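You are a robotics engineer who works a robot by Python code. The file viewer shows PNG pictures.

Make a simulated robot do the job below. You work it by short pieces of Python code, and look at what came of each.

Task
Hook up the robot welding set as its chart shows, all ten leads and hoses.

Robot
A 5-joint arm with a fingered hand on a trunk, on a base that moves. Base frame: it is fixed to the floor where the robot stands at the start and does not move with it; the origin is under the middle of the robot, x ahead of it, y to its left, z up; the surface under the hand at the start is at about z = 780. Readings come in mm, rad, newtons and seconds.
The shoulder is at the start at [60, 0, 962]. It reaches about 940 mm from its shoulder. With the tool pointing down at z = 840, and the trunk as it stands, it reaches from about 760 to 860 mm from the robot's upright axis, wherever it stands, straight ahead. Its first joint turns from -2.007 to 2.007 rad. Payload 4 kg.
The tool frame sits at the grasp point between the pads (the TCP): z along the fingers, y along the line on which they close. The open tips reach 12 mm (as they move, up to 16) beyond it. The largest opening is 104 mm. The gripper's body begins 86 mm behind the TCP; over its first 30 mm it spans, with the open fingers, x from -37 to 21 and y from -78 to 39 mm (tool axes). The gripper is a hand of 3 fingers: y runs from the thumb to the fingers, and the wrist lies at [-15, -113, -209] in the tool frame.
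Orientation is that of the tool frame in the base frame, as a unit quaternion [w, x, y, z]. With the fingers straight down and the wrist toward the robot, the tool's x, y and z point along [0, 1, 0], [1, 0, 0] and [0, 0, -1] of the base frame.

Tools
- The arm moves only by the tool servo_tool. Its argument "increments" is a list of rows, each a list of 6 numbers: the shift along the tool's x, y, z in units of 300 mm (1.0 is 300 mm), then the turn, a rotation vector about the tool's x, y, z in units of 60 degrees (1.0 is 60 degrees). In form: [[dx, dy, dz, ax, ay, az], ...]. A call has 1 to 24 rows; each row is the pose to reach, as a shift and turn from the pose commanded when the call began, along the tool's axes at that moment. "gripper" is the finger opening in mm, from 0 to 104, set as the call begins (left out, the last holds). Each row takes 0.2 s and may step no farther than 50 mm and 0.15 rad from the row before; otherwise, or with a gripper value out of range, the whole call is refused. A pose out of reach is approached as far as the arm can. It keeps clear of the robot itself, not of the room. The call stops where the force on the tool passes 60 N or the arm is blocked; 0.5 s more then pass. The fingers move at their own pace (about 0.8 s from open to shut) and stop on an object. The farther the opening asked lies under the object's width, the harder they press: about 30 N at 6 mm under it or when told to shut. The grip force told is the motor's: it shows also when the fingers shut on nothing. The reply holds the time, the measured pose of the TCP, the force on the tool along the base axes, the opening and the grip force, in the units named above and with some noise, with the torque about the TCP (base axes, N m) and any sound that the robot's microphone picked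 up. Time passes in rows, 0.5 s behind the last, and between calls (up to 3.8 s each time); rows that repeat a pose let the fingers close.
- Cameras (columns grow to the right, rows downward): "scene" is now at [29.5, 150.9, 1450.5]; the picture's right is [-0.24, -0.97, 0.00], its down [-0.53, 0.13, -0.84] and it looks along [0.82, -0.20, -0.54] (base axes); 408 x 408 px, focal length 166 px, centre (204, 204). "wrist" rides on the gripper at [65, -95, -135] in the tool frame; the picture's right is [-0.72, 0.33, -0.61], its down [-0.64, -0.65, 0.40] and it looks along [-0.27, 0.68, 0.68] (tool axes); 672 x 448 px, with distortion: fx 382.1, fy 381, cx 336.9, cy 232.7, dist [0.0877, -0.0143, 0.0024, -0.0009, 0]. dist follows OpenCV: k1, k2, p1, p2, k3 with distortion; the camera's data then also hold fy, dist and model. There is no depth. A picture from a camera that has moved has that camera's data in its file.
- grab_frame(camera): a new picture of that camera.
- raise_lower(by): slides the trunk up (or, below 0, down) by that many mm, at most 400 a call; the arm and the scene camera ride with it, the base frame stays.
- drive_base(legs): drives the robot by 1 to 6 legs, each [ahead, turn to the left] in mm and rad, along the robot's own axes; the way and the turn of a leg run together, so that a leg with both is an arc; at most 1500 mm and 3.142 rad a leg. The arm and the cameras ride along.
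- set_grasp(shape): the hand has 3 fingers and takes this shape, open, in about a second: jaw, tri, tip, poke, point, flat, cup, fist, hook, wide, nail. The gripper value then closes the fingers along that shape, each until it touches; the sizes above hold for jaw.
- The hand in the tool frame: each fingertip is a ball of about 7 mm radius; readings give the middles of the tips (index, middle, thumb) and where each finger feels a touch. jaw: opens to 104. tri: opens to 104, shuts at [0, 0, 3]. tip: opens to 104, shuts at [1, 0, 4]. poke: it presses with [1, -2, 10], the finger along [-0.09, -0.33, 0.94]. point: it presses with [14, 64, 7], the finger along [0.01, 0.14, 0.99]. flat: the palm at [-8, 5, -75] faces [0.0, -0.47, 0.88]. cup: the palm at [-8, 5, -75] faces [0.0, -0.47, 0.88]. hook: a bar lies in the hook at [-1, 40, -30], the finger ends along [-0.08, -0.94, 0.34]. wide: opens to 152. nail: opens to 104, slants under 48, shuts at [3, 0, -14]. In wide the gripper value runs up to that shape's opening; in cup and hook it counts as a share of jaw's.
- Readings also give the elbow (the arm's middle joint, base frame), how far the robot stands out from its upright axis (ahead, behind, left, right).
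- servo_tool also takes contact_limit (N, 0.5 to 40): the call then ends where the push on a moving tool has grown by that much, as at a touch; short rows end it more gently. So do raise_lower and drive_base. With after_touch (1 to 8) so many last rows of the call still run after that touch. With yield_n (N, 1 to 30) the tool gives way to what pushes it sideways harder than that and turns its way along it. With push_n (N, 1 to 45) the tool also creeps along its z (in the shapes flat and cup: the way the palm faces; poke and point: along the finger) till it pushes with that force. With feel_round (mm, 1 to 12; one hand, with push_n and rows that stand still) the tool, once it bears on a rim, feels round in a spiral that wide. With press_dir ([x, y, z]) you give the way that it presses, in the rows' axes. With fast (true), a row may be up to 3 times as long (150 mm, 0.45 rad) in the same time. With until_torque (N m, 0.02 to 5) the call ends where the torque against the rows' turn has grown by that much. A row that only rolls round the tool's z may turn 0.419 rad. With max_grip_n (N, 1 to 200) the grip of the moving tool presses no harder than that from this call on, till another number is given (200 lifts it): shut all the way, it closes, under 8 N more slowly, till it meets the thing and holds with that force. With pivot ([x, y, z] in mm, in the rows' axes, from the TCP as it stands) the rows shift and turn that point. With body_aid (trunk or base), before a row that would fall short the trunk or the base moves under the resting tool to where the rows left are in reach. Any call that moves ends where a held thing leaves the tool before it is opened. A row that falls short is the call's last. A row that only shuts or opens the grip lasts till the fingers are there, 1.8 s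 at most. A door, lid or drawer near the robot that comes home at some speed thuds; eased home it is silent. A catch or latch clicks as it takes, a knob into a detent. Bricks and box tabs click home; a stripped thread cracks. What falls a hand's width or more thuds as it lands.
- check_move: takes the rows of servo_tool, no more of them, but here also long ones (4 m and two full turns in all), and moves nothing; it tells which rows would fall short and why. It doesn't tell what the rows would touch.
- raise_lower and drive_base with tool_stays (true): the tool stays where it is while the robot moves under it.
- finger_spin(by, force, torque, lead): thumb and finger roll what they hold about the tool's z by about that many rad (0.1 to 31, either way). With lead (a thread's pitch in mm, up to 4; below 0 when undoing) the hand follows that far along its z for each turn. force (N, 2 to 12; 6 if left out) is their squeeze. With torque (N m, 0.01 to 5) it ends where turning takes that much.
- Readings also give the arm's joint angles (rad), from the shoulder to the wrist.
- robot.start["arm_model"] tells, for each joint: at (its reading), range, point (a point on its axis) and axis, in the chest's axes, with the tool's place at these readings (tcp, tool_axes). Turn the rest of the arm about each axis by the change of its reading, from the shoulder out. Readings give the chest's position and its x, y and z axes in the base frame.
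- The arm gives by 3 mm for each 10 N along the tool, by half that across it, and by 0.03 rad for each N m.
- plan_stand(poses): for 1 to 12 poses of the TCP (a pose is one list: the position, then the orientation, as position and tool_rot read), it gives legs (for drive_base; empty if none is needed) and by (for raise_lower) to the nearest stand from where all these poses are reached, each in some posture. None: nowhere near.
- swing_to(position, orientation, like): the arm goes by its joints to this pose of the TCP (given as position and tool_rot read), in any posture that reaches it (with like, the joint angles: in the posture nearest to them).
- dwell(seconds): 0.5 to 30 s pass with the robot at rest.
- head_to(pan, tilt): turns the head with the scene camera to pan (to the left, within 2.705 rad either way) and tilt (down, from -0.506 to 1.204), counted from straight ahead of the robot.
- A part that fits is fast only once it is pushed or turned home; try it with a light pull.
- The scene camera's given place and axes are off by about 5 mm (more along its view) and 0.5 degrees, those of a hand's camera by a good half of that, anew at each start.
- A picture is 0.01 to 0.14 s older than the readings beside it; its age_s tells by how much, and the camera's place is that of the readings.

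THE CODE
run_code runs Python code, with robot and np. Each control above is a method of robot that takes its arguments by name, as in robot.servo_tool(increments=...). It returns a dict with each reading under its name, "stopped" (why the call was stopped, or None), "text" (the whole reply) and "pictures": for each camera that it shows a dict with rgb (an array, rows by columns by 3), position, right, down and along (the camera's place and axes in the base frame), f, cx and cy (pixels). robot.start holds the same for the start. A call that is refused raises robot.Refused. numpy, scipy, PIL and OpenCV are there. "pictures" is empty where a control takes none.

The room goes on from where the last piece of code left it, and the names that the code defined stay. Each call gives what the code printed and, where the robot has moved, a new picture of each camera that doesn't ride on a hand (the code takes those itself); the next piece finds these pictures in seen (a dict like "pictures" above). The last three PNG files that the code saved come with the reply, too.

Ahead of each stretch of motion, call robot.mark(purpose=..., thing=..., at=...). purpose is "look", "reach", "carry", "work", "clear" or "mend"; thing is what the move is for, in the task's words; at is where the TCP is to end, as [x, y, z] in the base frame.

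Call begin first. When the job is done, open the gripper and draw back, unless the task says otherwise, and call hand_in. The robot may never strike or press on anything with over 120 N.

Request:
begin()

```text
The code runs in /workdir/runs/start0.
t: 0.0
position: [589.2, -330.0, 1202.9]
tool_rot: [-0.002, 0.883, 0.469, 0.004]
ft_force: [-0.5, -0.5, 0.0]
wrist_torque: [0.04, -0.01, 0.01]
gripper_width: 103.5
finger_force: 0.0
shape: jaw
fingertips: [[5.5, 58.5, 3.2], [-10.3, 59.5, 4.3], [-0.1, -59.1, 1.9]]
joint angles: [0.583, 0.504, 0.0, 0.672, 0.0, 1.319, 0.014]
elbow: [224.8, -109.3, 1239.8]
trunk travel left (down, up): [-475.0, 515.0]
robot x, y, heading: [0.1, -0.2, -0.002]
stands out: [652.0, 286.0, 326.0, 389.0]
chest position: [-0.4, -0.5, 961.7]
chest axes: [[1.0, 0.0, 0.0], [0.0, 1.0, 0.0], [0.0, 0.0, 1.0]]
head pan, tilt: [-0.241, 0.574]
at 0 s; pictures: scene
```

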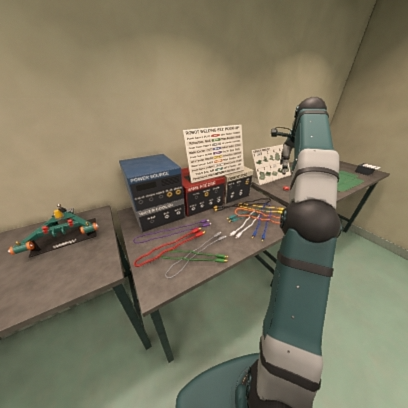

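```python
from PIL import Image
import cv2, json
print({k:v for k,v in robot.start.items() if k not in('pictures','text')})
r=robot.grab_frame(camera='scene'); p=r['pictures']['scene']
print({k:v for k,v in p.items() if k!='rgb'})
im=Image.fromarray(p['rgb']); im.crop((100,110,310,300)).resize((1260,1140),Image.LANCZOS).save('s.png')
r=robot.grab_frame(camera='wrist'); p=r['pictures']['wrist']
print({k:v for k,v in p.items() if k!='rgb'})
Image.fromarray(p['rgb']).resize((1344,896),Image.LANCZOS).save('w.png')
```

```text
{'stopped': None, 't': 0.0, 'position': [589.2, -330.0, 1202.9], 'tool_rot': [-0.002, 0.883, 0.469, 0.004], 'ft_force': [-0.5, -0.5, 0.0], 'wrist_torque': [0.04, -0.01, 0.01], 'gripper_width': 103.5, 'finger_force': 0.0, 'shape': 'jaw', 'fingertips': [[5.5, 58.5, 3.2], [-10.3, 59.5, 4.3], [-0.1, -59.1, 1.9]], 'joint angles': [0.583, 0.504, 0.0, 0.672, 0.0, 1.319, 0.014], 'elbow': [224.8, -109.3, 1239.8], 'trunk travel left (down, up)': [-475.0, 515.0], 'robot x, y, heading': [0.1, -0.2, -0.002], 'stands out': [652.0, 286.0, 326.0, 389.0], 'chest position': [-0.4, -0.5, 961.7], 'chest axes': [[1.0, 0.0, 0.0], [0.0, 1.0, 0.0], [0.0, 0.0, 1.0]], 'head pan, tilt': [-0.241, 0.574], 'arm_model': {'at': [0.58242, 0.5044, 0.0, 0.67178, -0.00017, 1.31982, 0.01414], 'range': [[-1.95477, 1.95477], [-0.31416, 2.70526], [0.0, 0.0], [0.03491, 2.56563], [0.0, 0.0], [-2.00713, 2.00713], [-3.00197, 3.00197]], 'point': [[60.0, 0.0, -99.9], [60.0, 0.0, 0.1], [101.1, -27.1, 89.2], [224.2, -108.2, 279.1], [299.7, -157.9, 357.3], [485.6, -280.4, 450.0], [520.8, -303.6, 394.1]], 'axis': [[0.0, 0.0, -1.0], [0.5501, 0.8351, 0.0], [0.0, 0.0, 0.0], [0.5501, 0.8351, 0.0], [0.0, 0.0, 0.0], [0.5501, 0.8351, 0.0], [0.5026, -0.3311, -0.7986]], 'slides': [False, False, False, False, False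, False, False], 'tcp': [589.1, -329.9, 240.9], 'tool_axes': [[0.5595, 0.8288, 0.0085], [0.8288, -0.5595, -0.0001], [0.0047, 0.0071, -1.0]]}}
{'position': array([  29.5,  150.9, 1450.5]), 'right': array([-0.2387, -0.9711,  0.    ]), 'down': array([-0.5277,  0.1297, -0.8395]), 'along': array([ 0.8152, -0.2004, -0.5434]), 'f': 165.7, 'cx': 204.0, 'cy': 204.0, 'age_s': 0.115}
{'position': array([ 546.9, -223.3, 1337.4]), 'right': array([-0.136 , -0.7823,  0.6079]), 'down': array([-0.898 , -0.1618, -0.4092]), 'along': array([ 0.4184, -0.6015, -0.6805]), 'f': 382.1, 'cx': 336.9, 'cy': 232.7, 'fy': 381.0, 'dist': array([ 0.0877, -0.0143,  0.0024, -0.0009,  0.    ]), 'model': 'radial', 'age_s': 0.098}
at 0 s; pictures: s.png, w.png
```

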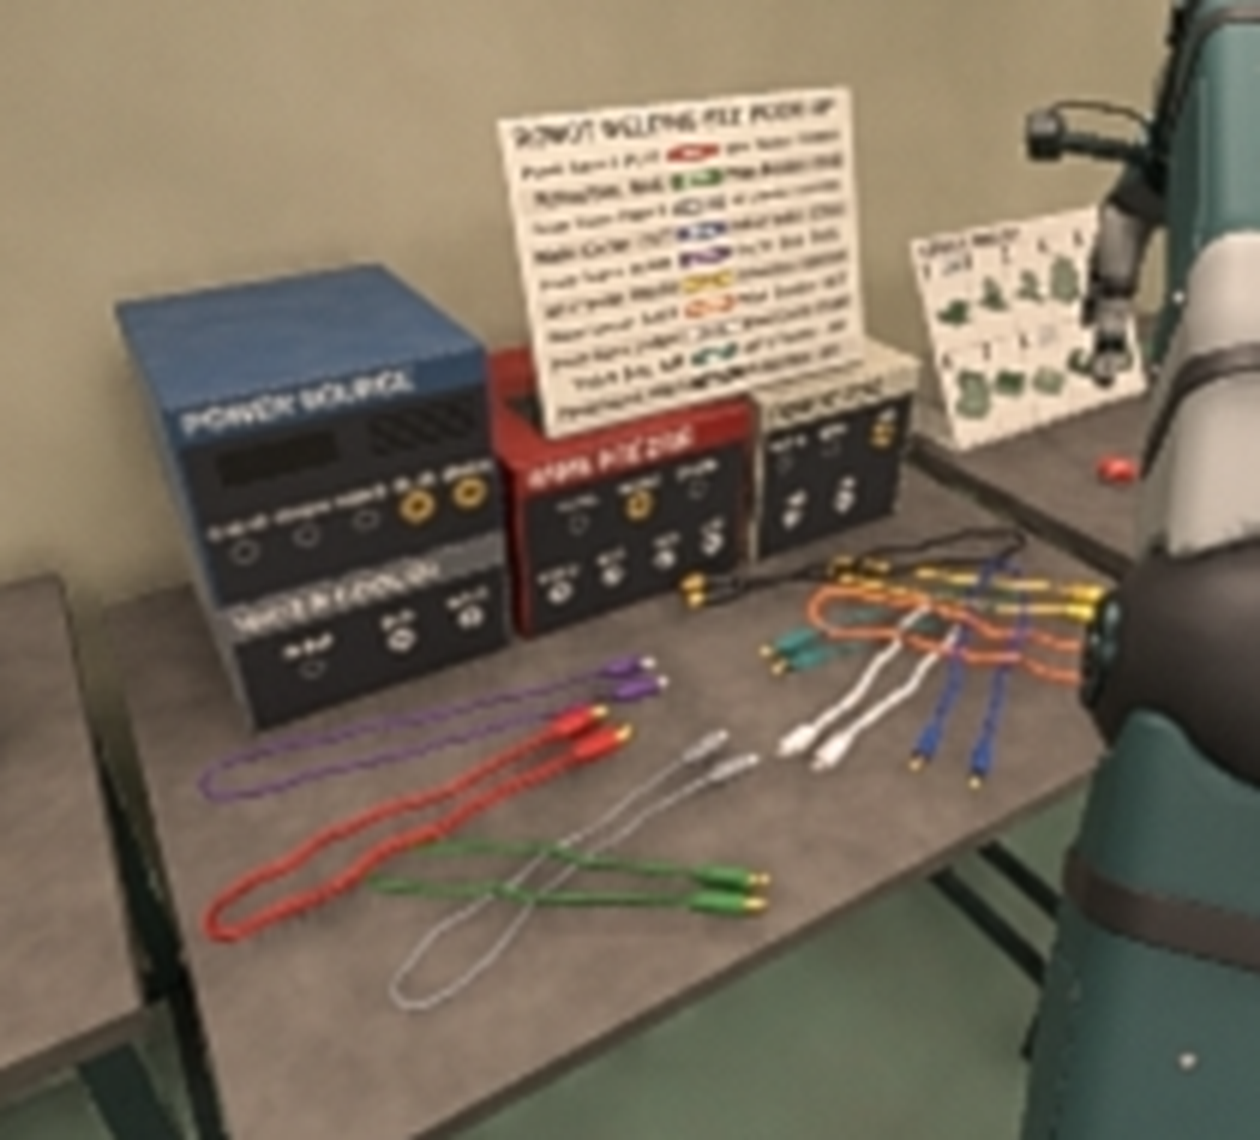

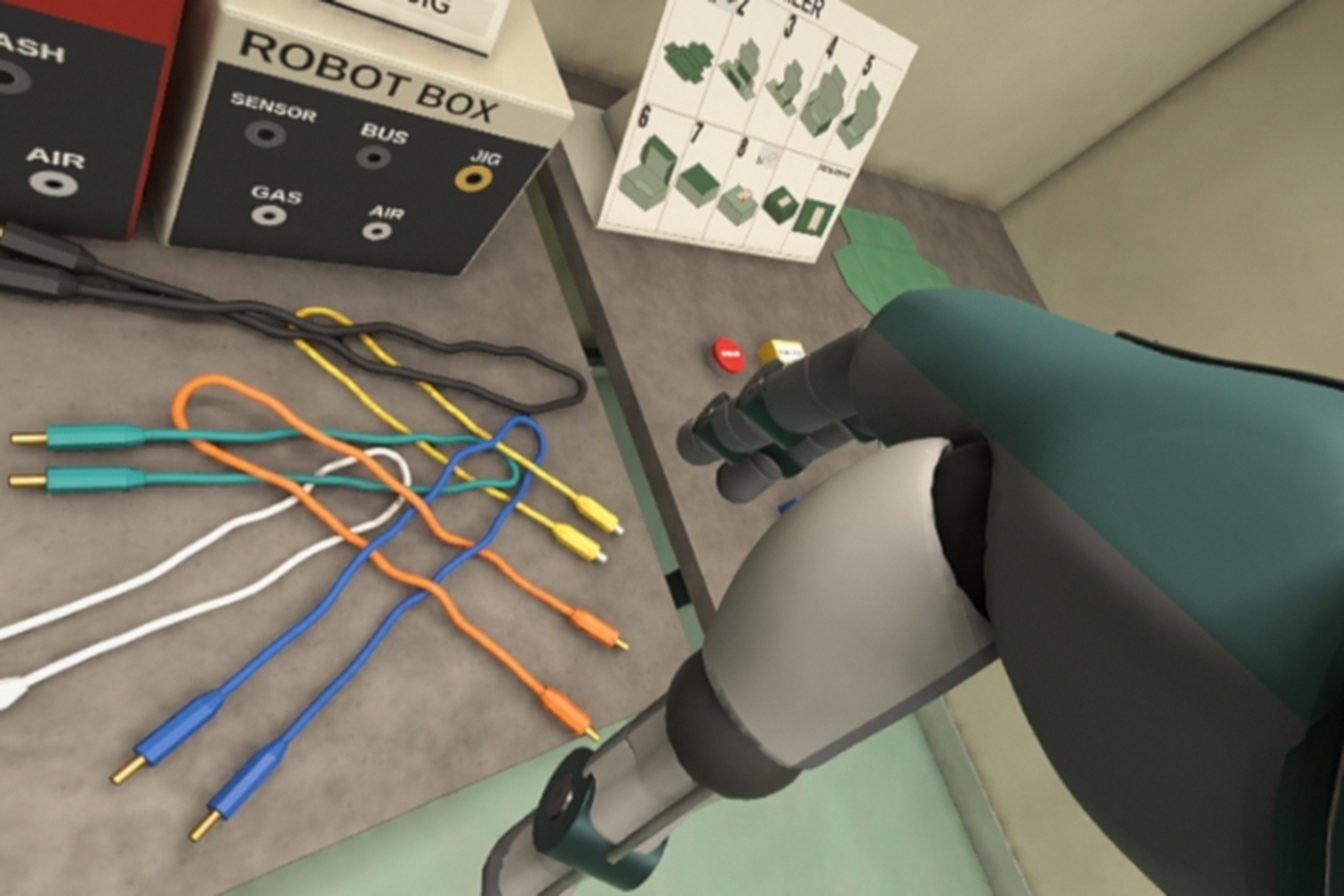

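```python
import time, os, pickle
print(os.getcwd())
from scipy.spatial.transform import Rotation as Rot
from scipy.optimize import least_squares
np.set_printoptions(precision=3,suppress=True,linewidth=160)
def unit(v): v=np.array(v,float); return v/np.linalg.norm(v)
def q2R(q): return Rot.from_quat([q[1],q[2],q[3],q[0]]).as_matrix()
def R2q(R):
    q=Rot.from_matrix(R).as_quat(); return [float(q[3]),float(q[0]),float(q[1]),float(q[2])]
def camR(p):
    M=np.array([p['right'],p['down'],p['along']],float).T
    U,S,Vt=np.linalg.svd(M); return U@Vt
def camK(p): return np.array([[p['f'],0,p['cx']],[0,p.get('fy',p['f']),p['cy']],[0,0,1.]]), np.array(p.get('dist',np.zeros(5)),float)
def proj(p,X):
    X=np.atleast_2d(np.array(X,float)); Xc=(X-p['position'])@camR(p)
    K,D=camK(p); x=Xc[:,0]/Xc[:,2]; y=Xc[:,1]/Xc[:,2]; r2=x*x+y*y
    rad=1+D[0]*r2+D[1]*r2**2+D[4]*r2**3
    xd=x*rad+2*D[2]*x*y+D[3]*(r2+2*x*x); yd=y*rad+D[2]*(r2+2*y*y)+2*D[3]*x*y
    return np.stack([K[0,0]*xd+K[0,2],K[1,1]*yd+K[1,2]],1)
def ray(p,uv):
    K,D=camK(p); n=cv2.undistortPointsIter(np.array(uv,float).reshape(-1,1,2),K,D,None,None,(3,50,1e-9)).reshape(-1,2)
    d=np.c_[n,np.ones(len(n))]@camR(p).T
    return d/np.linalg.norm(d,axis=1,keepdims=True)
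def onz(p,uv,z):
    d=ray(p,uv); t=(z-p['position'][2])/d[:,2]; return p['position']+d*t[:,None]
def onplane(p,uv,P0,n):
    d=ray(p,uv); t=((np.array(P0)-p['position'])@n)/(d@n); return p['position']+d*t[:,None]
def tri(obs):
    A=np.zeros((3,3)); b=np.zeros(3)
    for p,uv in obs:
        d=ray(p,uv)[0]; M=np.eye(3)-np.outer(d,d); A+=M; b+=M@p['position']
    X=np.linalg.solve(A,b); return X,[ (proj(p,X)[0]-uv).round(1) for p,uv in obs]
PICS={}
def grab(cam,name=None):
    r=robot.grab_frame(camera=cam); p=r['pictures'][cam]; p=dict(p); p['read']={k:v for k,v in r.items() if k not in('pictures',)}
    if name: PICS[name]=p
    return p
def avg(cam,n=4,name=None):
    ps=[grab(cam) for i in range(n)]; p=dict(ps[-1]); p['rgb']=np.mean([q['rgb'].astype(float) for q in ps],0).round().astype(np.uint8)
    for k in('position','right','down','along'): p[k]=np.mean([q[k] for q in ps],0)
    if name: PICS[name]=p
    return p
S0=avg('scene',6,'S0'); W0=avg('wrist',3,'W0')
print(S0['read'])
def ortho(p,z,x0,x1,y0,y1,s=1.5,grid=100):
    # top view: up = +x, right = -y
    xs=np.arange(x1,x0,-1/s); ys=np.arange(y1,y0,-1/s)
    Y,X=np.meshgrid(ys,xs); P=np.stack([X.ravel(),Y.ravel(),np.full(X.size,z)],1)
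    uv=proj(p,P); Xc=(P-p['position'])@camR(p); bad=(Xc[:,2]<=0)|(np.hypot(Xc[:,0],Xc[:,1])>1.8*Xc[:,2]); uv[bad]=-10
    im=cv2.remap(p['rgb'],uv[:,0].reshape(X.shape).astype(np.float32),uv[:,1].reshape(X.shape).astype(np.float32),cv2.INTER_CUBIC)
    if grid:
        for x in range(int(np.ceil(x0/grid))*grid,int(x1),grid):
            r=int((x1-x)*s); cv2.putText(im,str(x),(2,r),0,0.45,(255,255,0),1)
            for y in range(int(np.ceil(y0/grid))*grid,int(y1),grid):
                c=int((y1-y)*s); cv2.drawMarker(im,(c,r),(255,255,0),0,7,1)
        for y in range(int(np.ceil(y0/grid))*grid,int(y1),grid):
            c=int((y1-y)*s); cv2.putText(im,str(y),(c,14),0,0.45,(255,255,0),1)
    return im
def save(im,n): Image.fromarray(im).save(n)
save(ortho(S0,780,200,1500,-1100,700,0.8),'o1.png')
save(ortho(W0,780,400,1300,-1000,-100,1.2),'o2.png')
```

```text
/workdir/runs/start0
{'stopped': None, 'text': 'taken', 'taken': ''}
at 0 s; pictures: o1.png, o2.png
```

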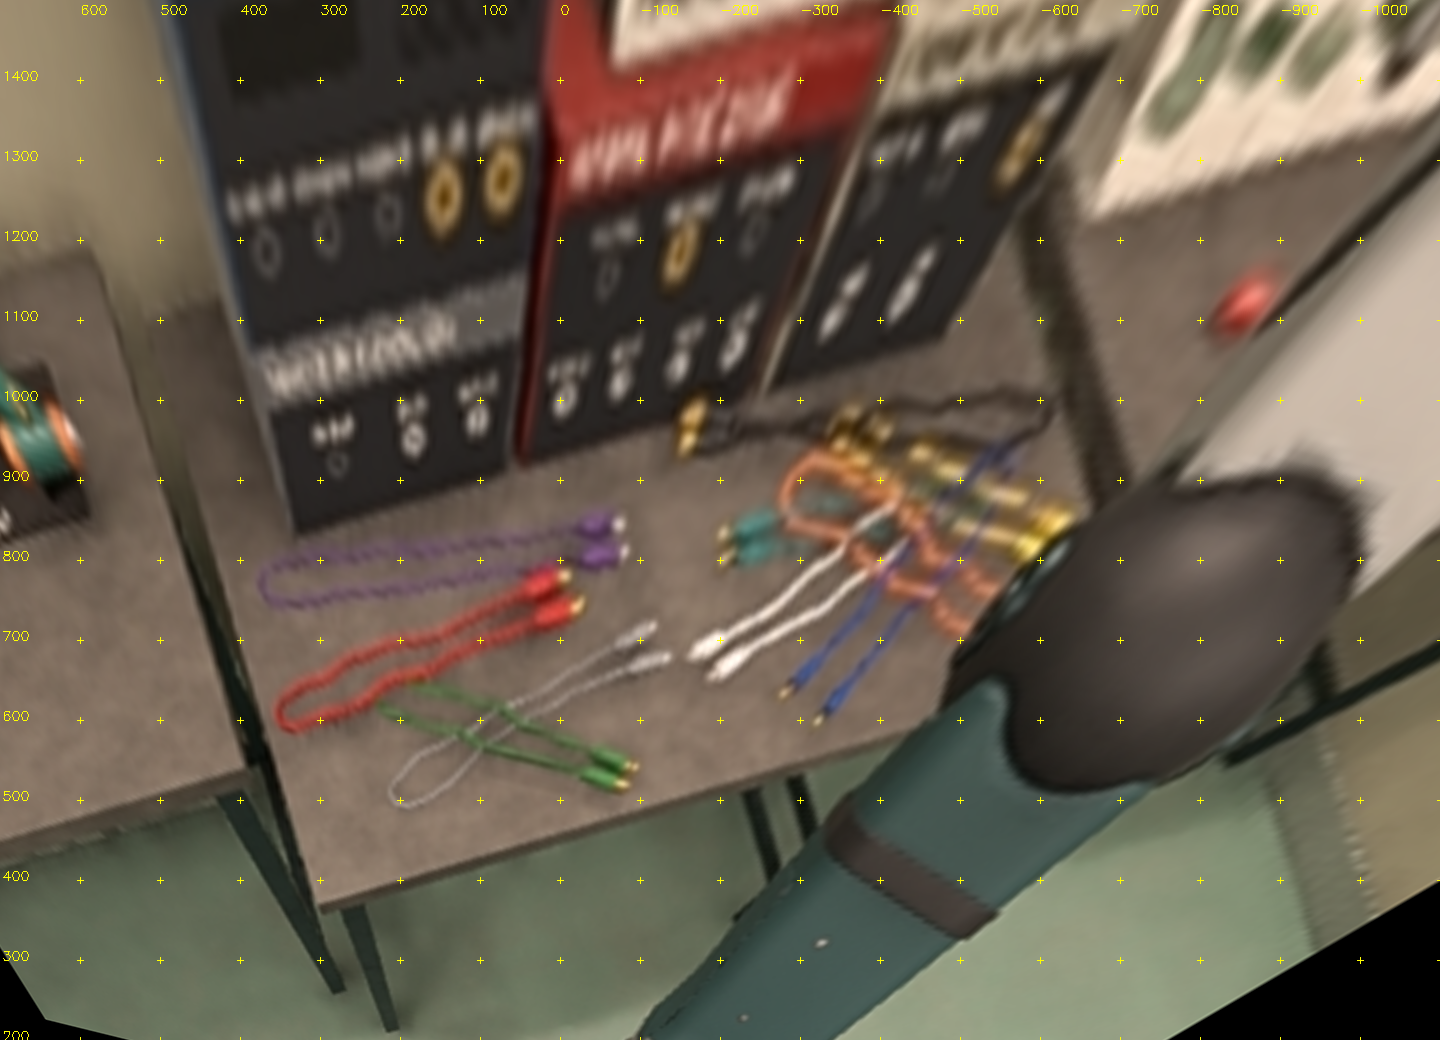

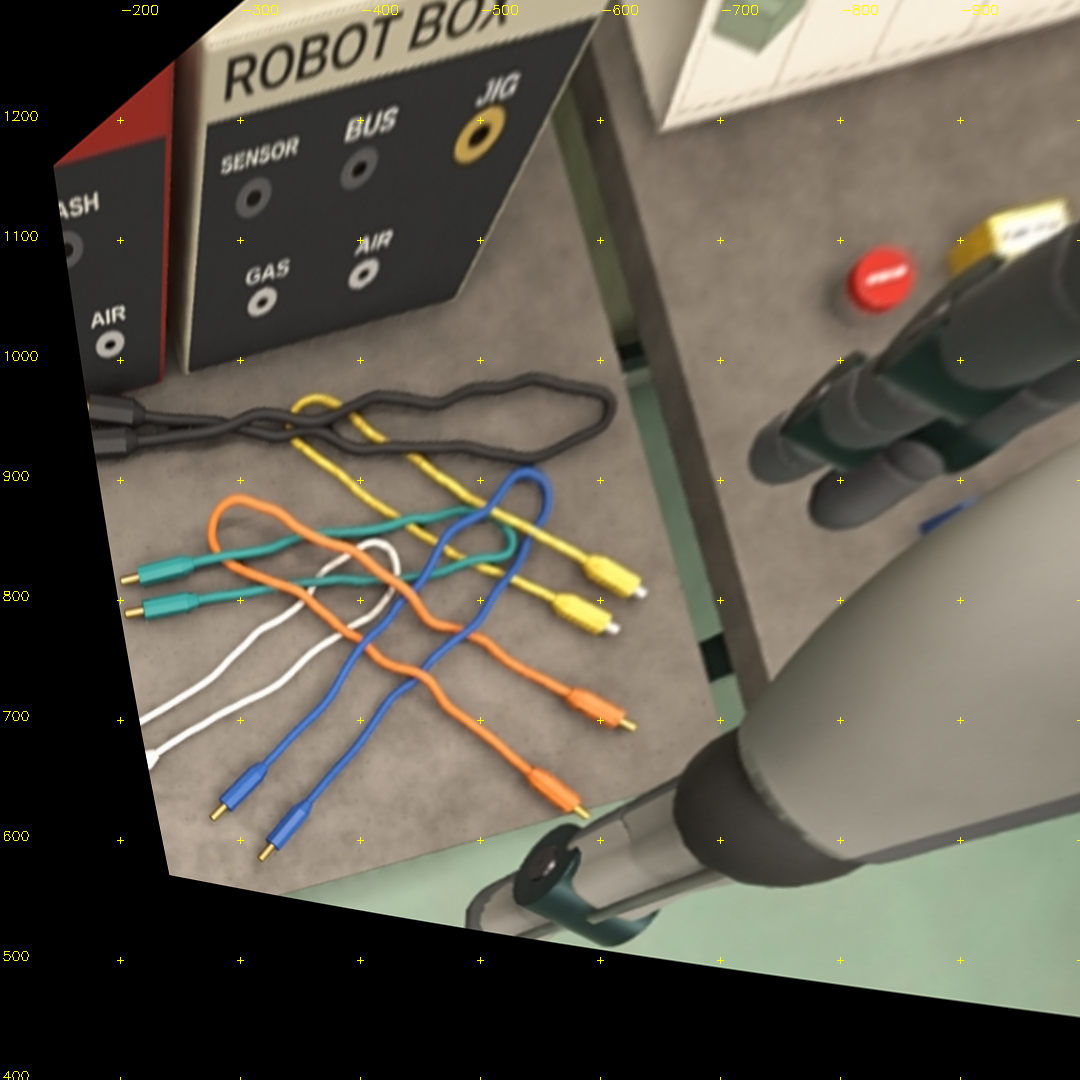

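```python
AM=robot.start['arm_model']
JI=[0,1,3,5,6]
Q0=np.array(AM['at'])[JI]; QR=np.array(AM['range'])[JI]
JP=np.array(AM['point'])[JI]; JA=np.array([unit(a) for a in np.array(AM['axis'])[JI]])
TCP0=np.array(AM['tcp']); TA=np.array(AM['tool_axes']).T
U_,S_,V_=np.linalg.svd(TA); TA=U_@V_
print(TA, q2R(robot.start['tool_rot']))
def rodr(a,t):
    K=np.array([[0,-a[2],a[1]],[a[2],0,-a[0]],[-a[1],a[0],0]]); return np.eye(3)+np.sin(t)*K+(1-np.cos(t))*K@K
def Rz(t): return rodr(np.array([0,0,1.]),t)
def fk_chest(q,pts=False):
    R=np.eye(3); t=np.zeros(3); P=[]
    for i in range(5):
        P.append(R@JP[i]+t)
        Ri=rodr(JA[i],q[i]-Q0[i]); t=R@(JP[i]-Ri@JP[i])+t; R=R@Ri
    if pts: return R@TCP0+t,R@TA,P
    return R@TCP0+t,R@TA
def fk(q,B,pts=False):
    # B = (x,y,heading,chest z)
    Rb=Rz(B[2]); tb=np.array([B[0],B[1],B[3]])
    o=fk_chest(q,pts)
    if pts: return Rb@o[0]+tb,Rb@o[1],[Rb@p+tb for p in o[2]]
    return Rb@o[0]+tb,Rb@o[1]
print(fk(Q0,(0,0,0,962),True))
AT=TA.T@JA[4]; print('roll axis in tool',AT, TA.T@(JP[4]-TCP0), TA.T@(JP[3]-TCP0))
p,R,P=fk([0,0,0,0,0],(0,0,0,0),True); print(p,R,P)
# tri of common points between scene and wrist
def s6(x,y): return np.array([100+(x+.5)/6-.5,110+(y+.5)/6-.5])
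def w2(x,y): return np.array([(x+.5)/2-.5,(y+.5)/2-.5])
for n,a,b in [('jig',(883,432),(474,178)),('gas',(794,517),(268,216)),('air',(845,497),(377,231)),('wf air',(712,543),(53,184)),('blue tip',(912,767),(115,778)),('blue tip2',(974,784),(195,836)),('box corner',(893,512),(459,275))]:
    print(n,tri([(S0,s6(*a)),(W0,w2(*b))]))
print(onz(S0,np.array([[178,400],[190,380],[215,365],[255,354]]),250),onz(S0,np.array([[178,400],[190,380],[215,365],[255,354]]),350))
save(cv2.resize(S0['rgb'],None,fx=3,fy=3,interpolation=cv2.INTER_CUBIC),'s.png')
```

```text
[[ 0.559  0.829  0.005]
 [ 0.829 -0.56   0.007]
 [ 0.009 -0.    -1.   ]] [[ 0.56   0.829  0.005]
 [ 0.829 -0.56   0.007]
 [ 0.009  0.    -1.   ]]
(array([ 589.1, -329.9, 1202.9]), array([[ 0.559,  0.829,  0.005],
       [ 0.829, -0.56 ,  0.007],
       [ 0.009, -0.   , -1.   ]]), [array([ 60. ,   0. , 862.1]), array([ 60. ,   0. , 962.1]), array([ 224.2, -108.2, 1241.1]), array([ 485.6, -280.4, 1412. ]), array([ 520.8, -303.6, 1356.1])])
roll axis in tool [-0.     0.602  0.799] [ -15.113  -71.337 -153.328] [ -15.104 -113.497 -209.226]
[ 95.137  15.058 929.462] [[ 0.    -0.799  0.602]
 [ 1.     0.    -0.   ]
 [ 0.     0.602  0.799]] [array([ 60. ,   0. , -99.9]), array([60. ,  0. ,  0.1]), array([ 97.319,  -0.034, 339.389]), array([ 59.896,  -0.039, 694.057]), array([ 59.857,  -0.05 , 764.072])]
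jig (array([1025.051, -422.201,  927.521]), [array([0.9, 0.4]), array([-2.9, -4.4])])
gas (array([1001.082, -304.087,  837.778]), [array([0.7, 0.4]), array([-2.7, -3.9])])
air (array([1011.058, -375.542,  850.925]), [array([0.8, 0.4]), array([-2.9, -4. ])])
wf air (array([ 974.987, -190.255,  832.116]), [array([0.6, 0.5]), array([-3.5, -4.8])])
blue tip (array([ 620.801, -272.489,  789.725]), [array([0.7, 0.2]), array([-3.5, -2. ])])
blue tip2 (array([ 585.684, -313.561,  793.124]), [array([0.4, 0.1]), array([-1.9, -1. ])])
box corner (array([1036.807, -462.345,  804.024]), [array([1. , 0.3]), array([-3.1, -3.6])])
[[ 208.029  233.26   250.   ]
 [ 259.455  167.147  250.   ]
 [ 282.697   28.264  250.   ]
 [ 272.713 -200.837  250.   ]] [[ 193.158  226.4    350.   ]
 [ 240.3    165.794  350.   ]
 [ 261.606   38.48   350.   ]
 [ 252.454 -171.538  350.   ]]
at 0 s; pictures: s.png
```

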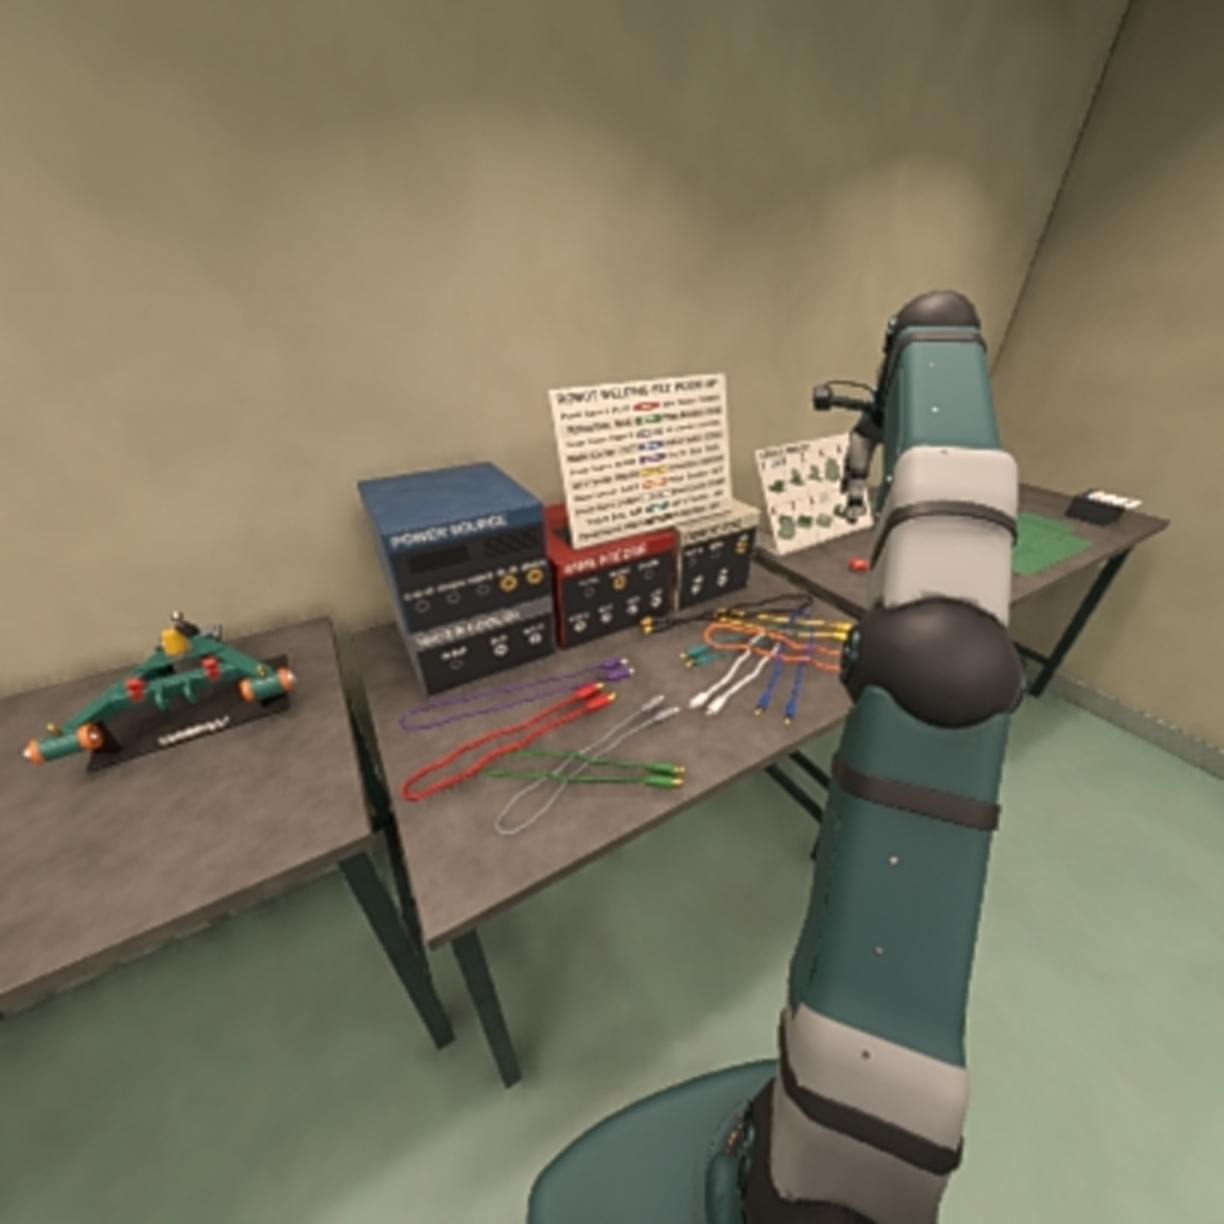

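```python
ST=dict(robot.start); LOG=[]
def getB(r=None):
    r=r or ST; c=r['chest position']; h=r['robot x, y, heading']
    return np.array([(c[0]+h[0])/2,(c[1]+h[1])/2,h[2],c[2]])
def getq(r=None): r=r or ST; return np.array(r['joint angles'])[JI]
def getpose(r=None): r=r or ST; return np.array(r['position'],float),q2R(r['tool_rot'])
def rv(R): return Rot.from_matrix(R).as_rotvec()
def rvR(v): return Rot.from_rotvec(v).as_matrix()
def upd(r,show=True):
    global ST
    ST=dict(ST); ST.update({k:v for k,v in r.items() if k!='pictures'}); LOG.append({k:v for k,v in r.items() if k!='pictures'})
    if show: print(r['text'])
    return r
CAMP=np.array([65,-95,-135.])
p_,R_=getpose(); CAMP=R_.T@(W0['position']-p_); CAMR=R_.T@camR(W0); print(CAMP,CAMR)
def fakecam(p,R):
    c=dict(W0); M=R@CAMR; c['position']=p+R@CAMP; c['right'],c['down'],c['along']=M.T; return c
TH=np.radians(15.5); TU=np.array([np.cos(TH),np.sin(TH),0]); TV=np.array([-np.sin(TH),np.cos(TH),0]); Z=np.array([0,0,1.])
def T2B(u,v,z): return u*TU+v*TV+z*Z
def B2T(p): p=np.array(p,float); return np.stack([p@TU,p@TV,p@Z],-1)
ch=onplane(S0,[s6(500,120),s6(850,90),s6(550,435),s6(862,350)],T2B(940,0,0),TU); print(B2T(ch))
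pn=onplane(S0,[s6(*a) for a in [(245,551),(307,535),(366,519),(418,506),(469,492),(313,667),(402,637),(471,614),(578,522),(638,504),(697,487),(561,591),(613,573),(666,556),(712,543),(785,462),(832,448),(883,432),(794,517),(845,497),(165,415),(485,345),(510,470),(752,400),(918,355)]],T2B(885,0,0),TU); print(B2T(pn))
```

```text
[  65.921  -94.762 -133.937] [[-0.719 -0.641 -0.27 ]
 [ 0.325 -0.654  0.683]
 [-0.614  0.403  0.678]]
[[ 940.    -225.361 1306.559]
 [ 940.    -616.14  1305.763]
 [ 940.    -259.232  997.932]
 [ 940.    -680.663 1013.7  ]]
[[ 885.      66.662  983.668]
 [ 885.      11.922  984.04 ]
 [ 885.     -42.924  985.211]
 [ 885.     -93.379  985.129]
 [ 885.    -145.241  986.393]
 [ 885.      31.313  838.895]
 [ 885.     -59.426  842.133]
 [ 885.    -134.436  844.49 ]
 [ 885.    -261.959  919.194]
 [ 885.    -335.042  920.871]
 [ 885.    -411.011  921.717]
 [ 885.    -238.777  838.696]
 [ 885.    -303.443  841.402]
 [ 885.    -372.553  842.456]
 [ 885.    -435.544  840.966]
 [ 885.    -532.773  922.596]
 [ 885.    -602.241  923.986]
 [ 885.    -681.28   926.705]
 [ 885.    -555.017  842.248]
 [ 885.    -633.595  848.8  ]
 [ 885.     100.552 1121.708]
 [ 885.    -173.871 1129.876]
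 [ 885.    -189.414  999.154]
 [ 885.    -478.364 1011.859]
 [ 885.    -718.906 1018.49 ]]
at 0 s; pictures: none, as the robot has not moved
```

```python
mask=np.ones((448,672),np.uint8)
cv2.fillPoly(mask,[np.array([(335,215),(365,185),(435,140),(672,160),(672,448),(235,448),(262,375),(330,325),(352,280)],np.int32)],0)
MASK_OPEN=mask.copy()
DT=cv2.distanceTransform(np.pad(mask,1),cv2.DIST_L2,5)[1:-1,1:-1]-cv2.distanceTransform(1-mask,cv2.DIST_L2,5)
def vis(c,X,DT=DT):
    uv=proj(c,X); Xc=(np.atleast_2d(X)-c['position'])@camR(c)
    cl=np.clip(uv,[0,0],[671,447]); d=DT[cl[:,1].astype(int),cl[:,0].astype(int)]-np.linalg.norm(uv-cl,axis=1)
    d[(Xc[:,2]<30)|(np.hypot(Xc[:,0],Xc[:,1])>1.6*Xc[:,2])]=-300
    return d,Xc[:,2]
from scipy.optimize import differential_evolution, minimize
B=getB(); q=getq()
def lookpose(X,q,B,wq=20,umax=760,seed=0):
    def cost(x):
        p,R=fk(x,B); c=fakecam(p,R); d,z=vis(c,X)
        t=B2T(p)
        return np.sum(np.maximum(0,12-d))+0.3*np.mean(np.linalg.norm(X-c['position'],axis=1))+wq*np.linalg.norm(x-q)+5*max(0,t[0]-umax)+5*max(0,950-p[2])
    r=differential_evolution(cost,[(-1,1.2),(-.25,1.6),(.2,2.4),(-1.9,1.9),(-2.5,2.5)],seed=seed,maxiter=120,popsize=12,polish=False)
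    p,R=fk(r.x,B); c=fakecam(p,R); print(r.x,r.fun,B2T(p),B2T(c['position']),vis(c,X)); return r.x
X1=np.vstack([ch,pn[8:20]])
qa=lookpose(X1,q,B)
qa2=lookpose(ch,q,B)
qb=lookpose(np.vstack([pn[:15]]),qa,B)
print(q)
```

```text
[0.245 0.505 0.455 1.208 0.384] 212.4967867499734 [ 631.76  -312.426 1319.676] [ 557.65  -201.952 1436.157] (array([12.   , 50.938, 53.   , 14.984, 55.   , 96.   , 84.482, 25.   , 55.   , 71.   , 72.301, 45.338, 30.757, 11.984, 26.169, 14.581]), array([291.537, 549.765, 472.688, 742.615, 484.878, 532.232, 581.918, 511.004, 552.275, 597.328, 639.653, 661.798, 706.915, 757.662, 717.816, 766.288]))
[0.231 0.549 0.493 1.045 0.336] 173.85514026858272 [ 671.742 -325.33  1302.376] [ 587.422 -209.68  1406.201] (array([15.   , 18.178, 27.   , 11.984]), array([264.939, 528.242, 421.801, 698.534]))
[-0.197  0.881  0.606  1.351  0.865] 125.5455735203455 [753.651 -32.397 987.452] [ 758.561    6.341 1159.904] (array([ 12.   ,  66.   ,  54.   ,  45.   ,  33.   , 168.   ,  78.788,  37.95 ,  70.   ,  64.   ,  12.   ,  12.   ,  28.394,  44.   ,  55.788]), array([167.978, 183.62 , 198.539, 213.357, 227.316, 315.007, 338.461, 358.151, 324.87 , 344.64 , 366.036, 394.107, 410.445, 429.641, 449.452]))
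[0.583 0.504 0.672 1.319 0.014]
at 0 s; pictures: none, as the robot has not moved
```

```python
def lookpose(X,q,B,wq=20,umax=760,seed=0,n=TU):
    def cost(x):
        p,R=fk(x,B); c=fakecam(p,R); d,z=vis(c,X)
        t=B2T(p); D=X-c['position']; L=np.linalg.norm(D,axis=1); ci=np.maximum(0.05,D@n/L)
        return np.sum(np.maximum(0,12-d))+0.3*np.mean(L/ci**1.5)+wq*np.linalg.norm(x-q)+5*max(0,t[0]-umax)+5*max(0,900-p[2])
    r=differential_evolution(cost,[(-1,1.2),(-.25,1.6),(.2,2.4),(-1.9,1.9),(-2.5,2.5)],seed=seed,maxiter=150,popsize=12,polish=False)
    p,R=fk(r.x,B); c=fakecam(p,R); print(r.x,r.fun,B2T(p),B2T(c['position']),vis(c,X)); return r.x
qa=lookpose(X1,q,B)
qa2=lookpose(ch,q,B)
qb=lookpose(np.vstack([pn[:15]]),qa,B)
```

```text
[ 0.17   0.463  2.362 -1.561 -0.982] 319.27175276411594 [ 558.957 -277.533  963.442] [ 449.327 -180.447  864.345] (array([ 27.363,  10.788,  86.   , 101.   ,  77.   , 136.   , 126.   ,  12.   ,  35.   ,  33.   ,  27.   , 111.   , 104.   ,  63.   ,  20.   ,  22.   ]), array([626.218, 775.367, 461.917, 632.315, 377.941, 406.883, 436.453, 322.83 , 349.14 , 376.204, 399.464, 483.573, 510.966, 542.787, 445.939, 479.785]))
[ 0.206  0.072  1.579  0.046 -0.88 ] 285.7472830691236 [ 624.117 -330.173 1243.006] [ 495.456 -211.854 1216.334] (array([ 19.   ,  11.588,  15.   , 103.   ]), array([396.795, 596.372, 360.512, 578.63 ]))
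[-0.121  0.436  2.315 -1.23  -1.347] 173.58709920417243 [ 629.136 -135.221  929.283] [473.296 -91.717 857.968] (array([ 73.   ,  48.138,  24.166,  11.997,  30.757,  14.   , 102.   , 150.057,  88.975,  82.   ,  20.   , 138.   , 109.   ,  74.   ,  19.   ]), array([418.028, 421.898, 426.047, 429.469, 433.447, 371.021, 378.331, 384.264, 418.487, 424.056, 429.539, 389.421, 394.766, 399.851, 403.649]))
at 0 s; pictures: none, as the robot has not moved
```

```python
def rows_from(poses,ref=None):
    p0,R0=ref if ref is not None else getpose()
    return [[float(x) for x in np.r_[R0.T@(p-p0)/300, rv(R0.T@R)/(np.pi/3)]] for p,R in poses]
def resample(poses,dmax=38,amax=0.12,ease=True,p0=None):
    # poses: dense list; pick rows with limited step and eased ends
    s=[0]
    for (a,Ra),(b,Rb) in zip(poses[:-1],poses[1:]):
        s.append(s[-1]+max(np.linalg.norm(b-a)/dmax,np.linalg.norm(rv(Ra.T@Rb))/amax,1e-6))
    s=np.array(s); L=s[-1]
    if ease:
        n=max(2,int(np.ceil(L+1.3))); w=np.ones(n); w[0]=0.55; w[-1]=0.35
        if n>3: w[-2]=0.75
    else: n=max(1,int(np.ceil(L))); w=np.ones(n)
    t=np.cumsum(w)/w.sum()*L; out=[]
    for x in t:
        i=min(max(np.searchsorted(s,x)-1,0),len(s)-2); f=min(1,(x-s[i])/(s[i+1]-s[i])); (a,Ra),(b,Rb)=poses[i],poses[i+1]
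        out.append((a+(b-a)*f,Ra@rvR(f*rv(Ra.T@Rb))))
    return out
def qpath(qs,B=None,n=40):
    B=getB() if B is None else B; q=getq(); p0,R0=getpose(); pm,Rm=fk(q,getB()); dp=p0-pm; dR=Rm.T@R0
    pts=[q]+[np.array(x,float) for x in qs]; out=[]
    for a,b in zip(pts[:-1],pts[1:]):
        for t in np.linspace(0,1,n,endpoint=False): out.append(a+(b-a)*t)
    out.append(pts[-1])
    return [(lambda o:(o[0]+dp,o[1]@dR))(fk(x,B)) for x in out]
def run_poses(poses,show=True,**kw):
    r=None
    for i in range(0,len(poses),24):
        r=upd(robot.servo_tool(increments=rows_from(poses[i:i+24]),**kw),show)
        if r['stopped']: break
    return r
def wpic(name,n=3):
    p=avg('wrist',n,name); p['read']=dict(ST); return p
def spic(name,n=4):
    p=avg('scene',n,name); p['read']=dict(ST); return p
def front(p,u,v0,v1,z0,z1,s=2,grid=0):
    vs=np.arange(v1,v0,-1/s); zs=np.arange(z1,z0,-1/s); V,ZZ=np.meshgrid(vs,zs)
    P=u*TU+V.reshape(-1,1)*TV+ZZ.reshape(-1,1)*Z
    uv=proj(p,P); Xc=(P-p['position'])@camR(p); bad=(Xc[:,2]<=0)|(np.hypot(Xc[:,0],Xc[:,1])>1.8*Xc[:,2]); uv[bad]=-10
    im=cv2.remap(p['rgb'],uv[:,0].reshape(V.shape).astype(np.float32),uv[:,1].reshape(V.shape).astype(np.float32),cv2.INTER_CUBIC)
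    return im
def big(p,n='w.png',s=2): save(cv2.resize(p['rgb'],None,fx=s,fy=s,interpolation=cv2.INTER_CUBIC),n)
PICS['W0']['read']=dict(ST); PICS['S0']['read']=dict(ST)
P=resample(qpath([qa2])); print(len(P), robot.check_move(increments=rows_from(P))['text'])
robot.mark(purpose='look',thing='hook-up chart',at=[float(x) for x in P[-1][0]])
r=run_poses(P); print(P[-1][0],R2q(P[-1][1]), r.keys())
W1=wpic('W1'); big(W1); save(front(W1,950,-720,-180,950,1350,2.6),'f.png')
```

```text
13 every row is in reach
fingertips at the last pose, as now bent (base frame): [[738.0, -120.0, 1262.0], [738.0, -131.0, 1275.0], [646.0, -178.0, 1217.0]]
t: 3.1
position: [690.4, -148.8, 1243.1]
tool_rot: [0.505, 0.511, 0.692, -0.064]
ft_force: [1.2, 0.4, 0.5]
wrist_torque: [0.0, 0.02, 0.01]
gripper_width: 103.8
finger_force: 0.0
shape: jaw
fingertips: [[5.5, 58.5, 3.2], [-10.3, 59.5, 4.3], [-0.1, -59.1, 1.9]]
joint angles: [0.206, 0.072, 0.0, 1.576, 0.0, 0.049, -0.883]
elbow: [120.0, -11.4, 1298.9]
joints allow a turn about the tool's z of: [0.0, 0.0]
trunk travel left (down, up): [-475.0, 515.0]
robot x, y, heading: [0.1, -0.2, -0.002]
stands out: [747.0, 286.0, 326.0, 326.0]
chest position: [-0.4, -0.5, 961.7]
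chest axes: [[1.0, 0.0, 0.0], [0.0, 1.0, 0.0], [0.0, 0.0, 1.0]]
head pan, tilt: [-0.241, 0.574]
[ 690.705 -149.603 1243.058] [0.504998766347208, 0.5122159409686211, 0.6916294845496791, -0.0652666216911326] dict_keys(['stopped', 'text', 't', 'position', 'tool_rot', 'ft_force', 'wrist_torque', 'gripper_width', 'finger_force', 'shape', 'fingertips', 'joint angles', 'elbow', "joints allow a turn about the tool's z of", 'trunk travel left (down, up)', 'robot x, y, heading', 'stands out', 'chest position', 'chest axes', 'head pan, tilt', 'pictures'])
at 3 s; pictures: scene, w.png, f.png
```

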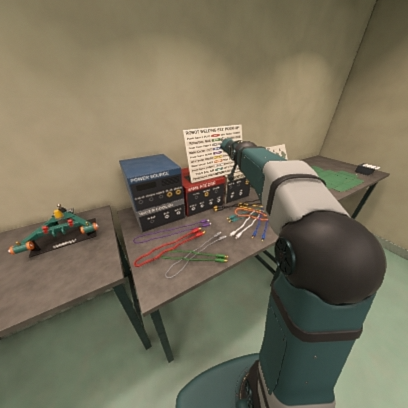

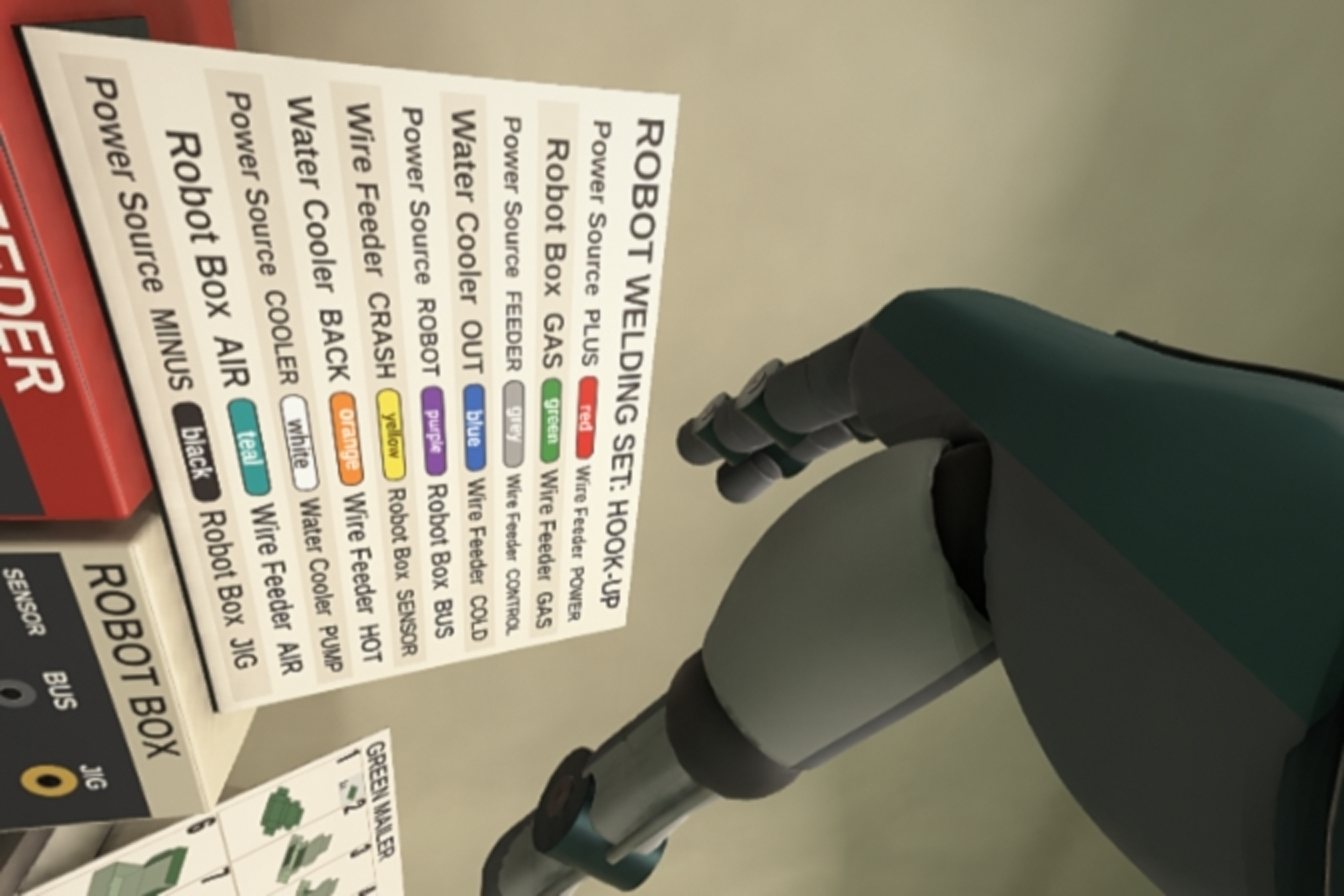

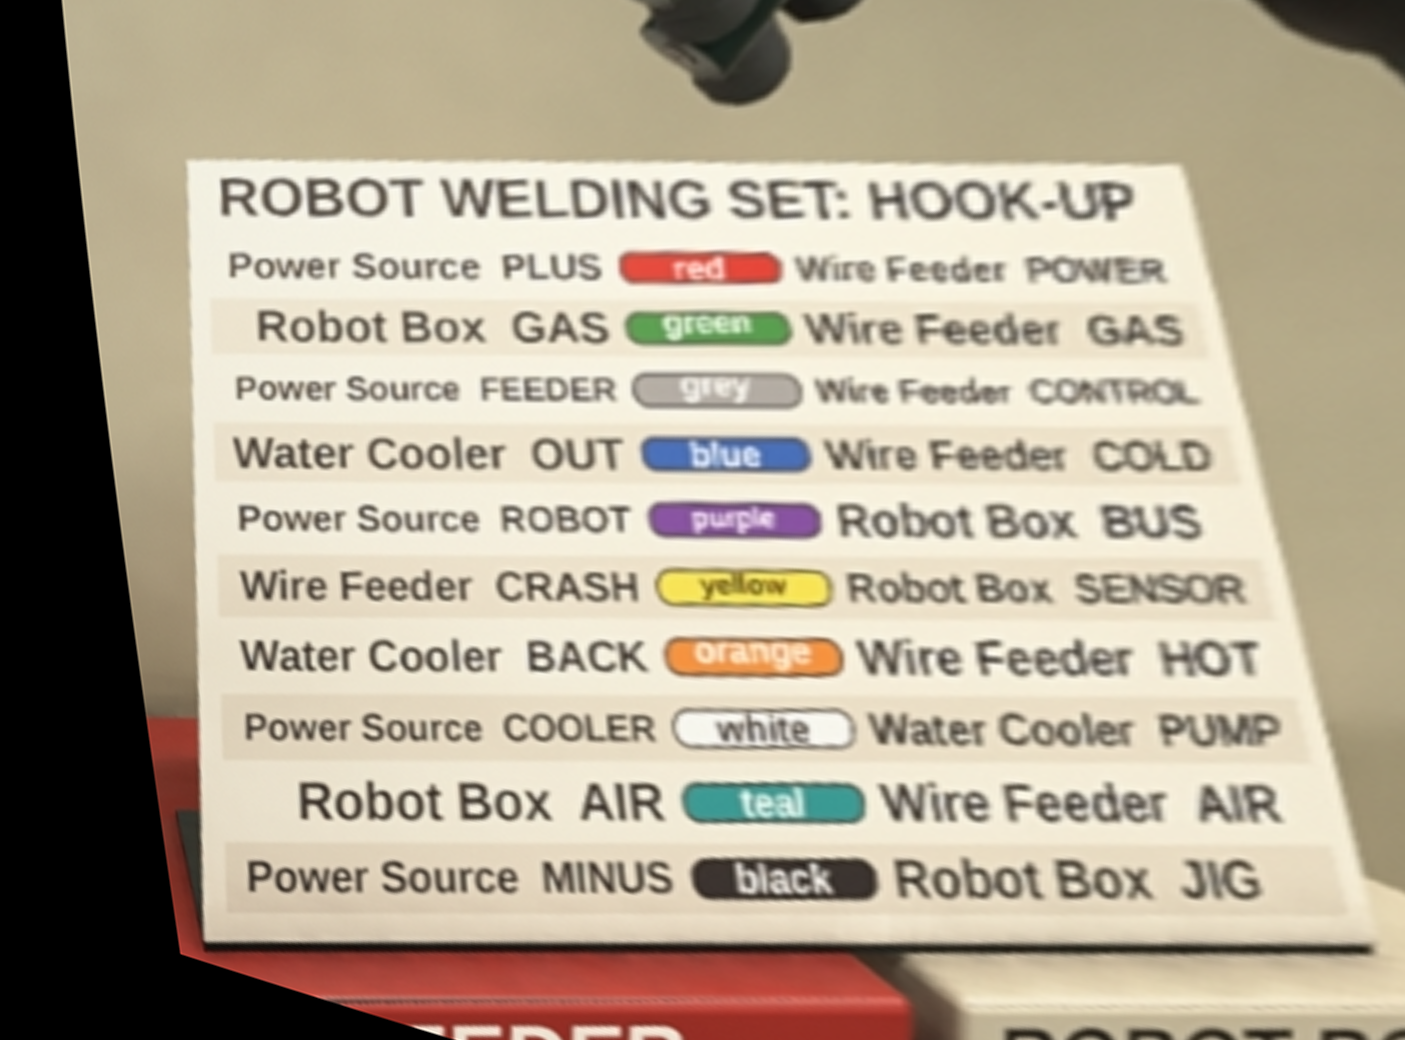

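```python
X2=np.vstack([pn[:15],[[830,-50,790],[800,-50,790],[770,10,790],[735,0,790],[950,-170,790]]])
q=getq()
qb=lookpose(X2,q,B,wq=40,umax=700)
qb=lookpose(X2,q,B,wq=40,umax=700,seed=1)
```

```text
[-0.101  0.143  2.291 -0.667 -1.227] 214.50413400772192 [ 614.565 -141.383  975.949] [449.074 -85.49  948.502] (array([ 47.   ,  66.51 ,  36.357,  13.397,  11.394,  23.   , 110.   , 132.679,  73.101,  46.938,  31.   , 143.919, 120.27 ,  80.   ,  32.   ,  63.   ,  41.   ,
        56.   ,  15.   ,  50.   ]), array([413.337, 420.574, 427.913, 434.537, 441.494, 402.031, 414.316, 424.437, 449.433, 459.226, 469.306, 437.515, 446.314, 455.516, 463.633, 339.164, 309.63 ,
       288.291, 252.469, 440.91 ]))
[-0.098  0.161  2.289 -0.701 -1.29 ] 213.58180285727565 [ 617.161 -145.672  975.519] [451.416 -92.991 943.617] (array([ 50.   ,  60.716,  32.76 ,  12.6  ,  10.984,  16.   , 102.   , 132.451,  81.501,  58.519,  38.   , 154.904, 132.676,  91.   ,  42.   ,  55.   ,  32.   ,
        53.   ,  12.   ,  54.   ]), array([413.7  , 420.105, 426.622, 432.473, 438.654, 399.864, 410.806, 419.811, 443.884, 452.581, 461.511, 431.214, 439.061, 447.22 , 454.353, 331.688, 302.268,
       281.933, 246.095, 431.199]))
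at 3 s; pictures: none, as the robot has not moved
```

```python
qb=np.array([-0.1,0.12,2.22,-0.58,-1.2]); p,R,JPs=fk(qb,B,True); c=fakecam(p,R); print(vis(c,X2)[0],B2T(p),B2T(c['position']),B2T(np.array(JPs)))
P=resample(qpath([qb])); print(len(P), robot.check_move(increments=rows_from(P))['text'])
robot.mark(purpose='look',thing='socket labels',at=[float(x) for x in P[-1][0]])
r=run_poses(P); print(P[-1][0],R2q(P[-1][1]))
W2=wpic('W2'); big(W2); save(front(W2,885,-520,150,760,1130,2.2),'f.png'); S2=spic('S2')
```

```text
[ 24.     79.     62.332  39.997  32.591   0.021  94.    166.     92.722  71.104  31.    144.    129.     80.     29.     14.    -14.604  -6.497 -60.724
  38.   ] [ 628.813 -143.942 1003.773] [463.986 -86.282 975.991] [[  57.548  -16.447  861.8  ]
 [  57.548  -16.447  961.8  ]
 [ 134.056  -29.816 1294.182]
 [ 410.728  -78.055 1074.375]
 [ 478.478  -89.876 1061.246]]
10 every row is in reach
fingertips at the last pose, as now bent (base frame): [[680.0, 79.0, 1006.0], [685.0, 73.0, 1021.0], [614.0, -17.0, 992.0]]
t: 5.6
position: [645.0, 31.3, 1001.6]
tool_rot: [0.553, 0.294, 0.772, -0.103]
ft_force: [-0.6, -0.7, -0.1]
wrist_torque: [0.0, -0.01, -0.03]
gripper_width: 103.8
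finger_force: 0.1
shape: jaw
fingertips: [[5.5, 58.5, 3.2], [-10.3, 59.5, 4.3], [-0.1, -59.1, 1.9]]
joint angles: [-0.099, 0.124, 0.0, 2.217, 0.0, -0.576, -1.203]
elbow: [138.6, 6.1, 1290.8]
joints allow a turn about the tool's z of: [0.0, 0.0]
trunk travel left (down, up): [-475.0, 515.0]
robot x, y, heading: [0.1, -0.2, -0.002]
stands out: [695.0, 286.0, 326.0, 326.0]
chest position: [-0.3, -0.4, 961.7]
chest axes: [[1.0, 0.0, -0.0001], [0.0, 1.0, -0.0001], [0.0001, 0.0001, 1.0]]
head pan, tilt: [-0.241, 0.574]
[ 645.211   32.096 1002.771] [0.5533686209246442, 0.2953647718701356, 0.772271590027631, -0.10069464807155709]
at 6 s; pictures: scene, w.png, f.png
```

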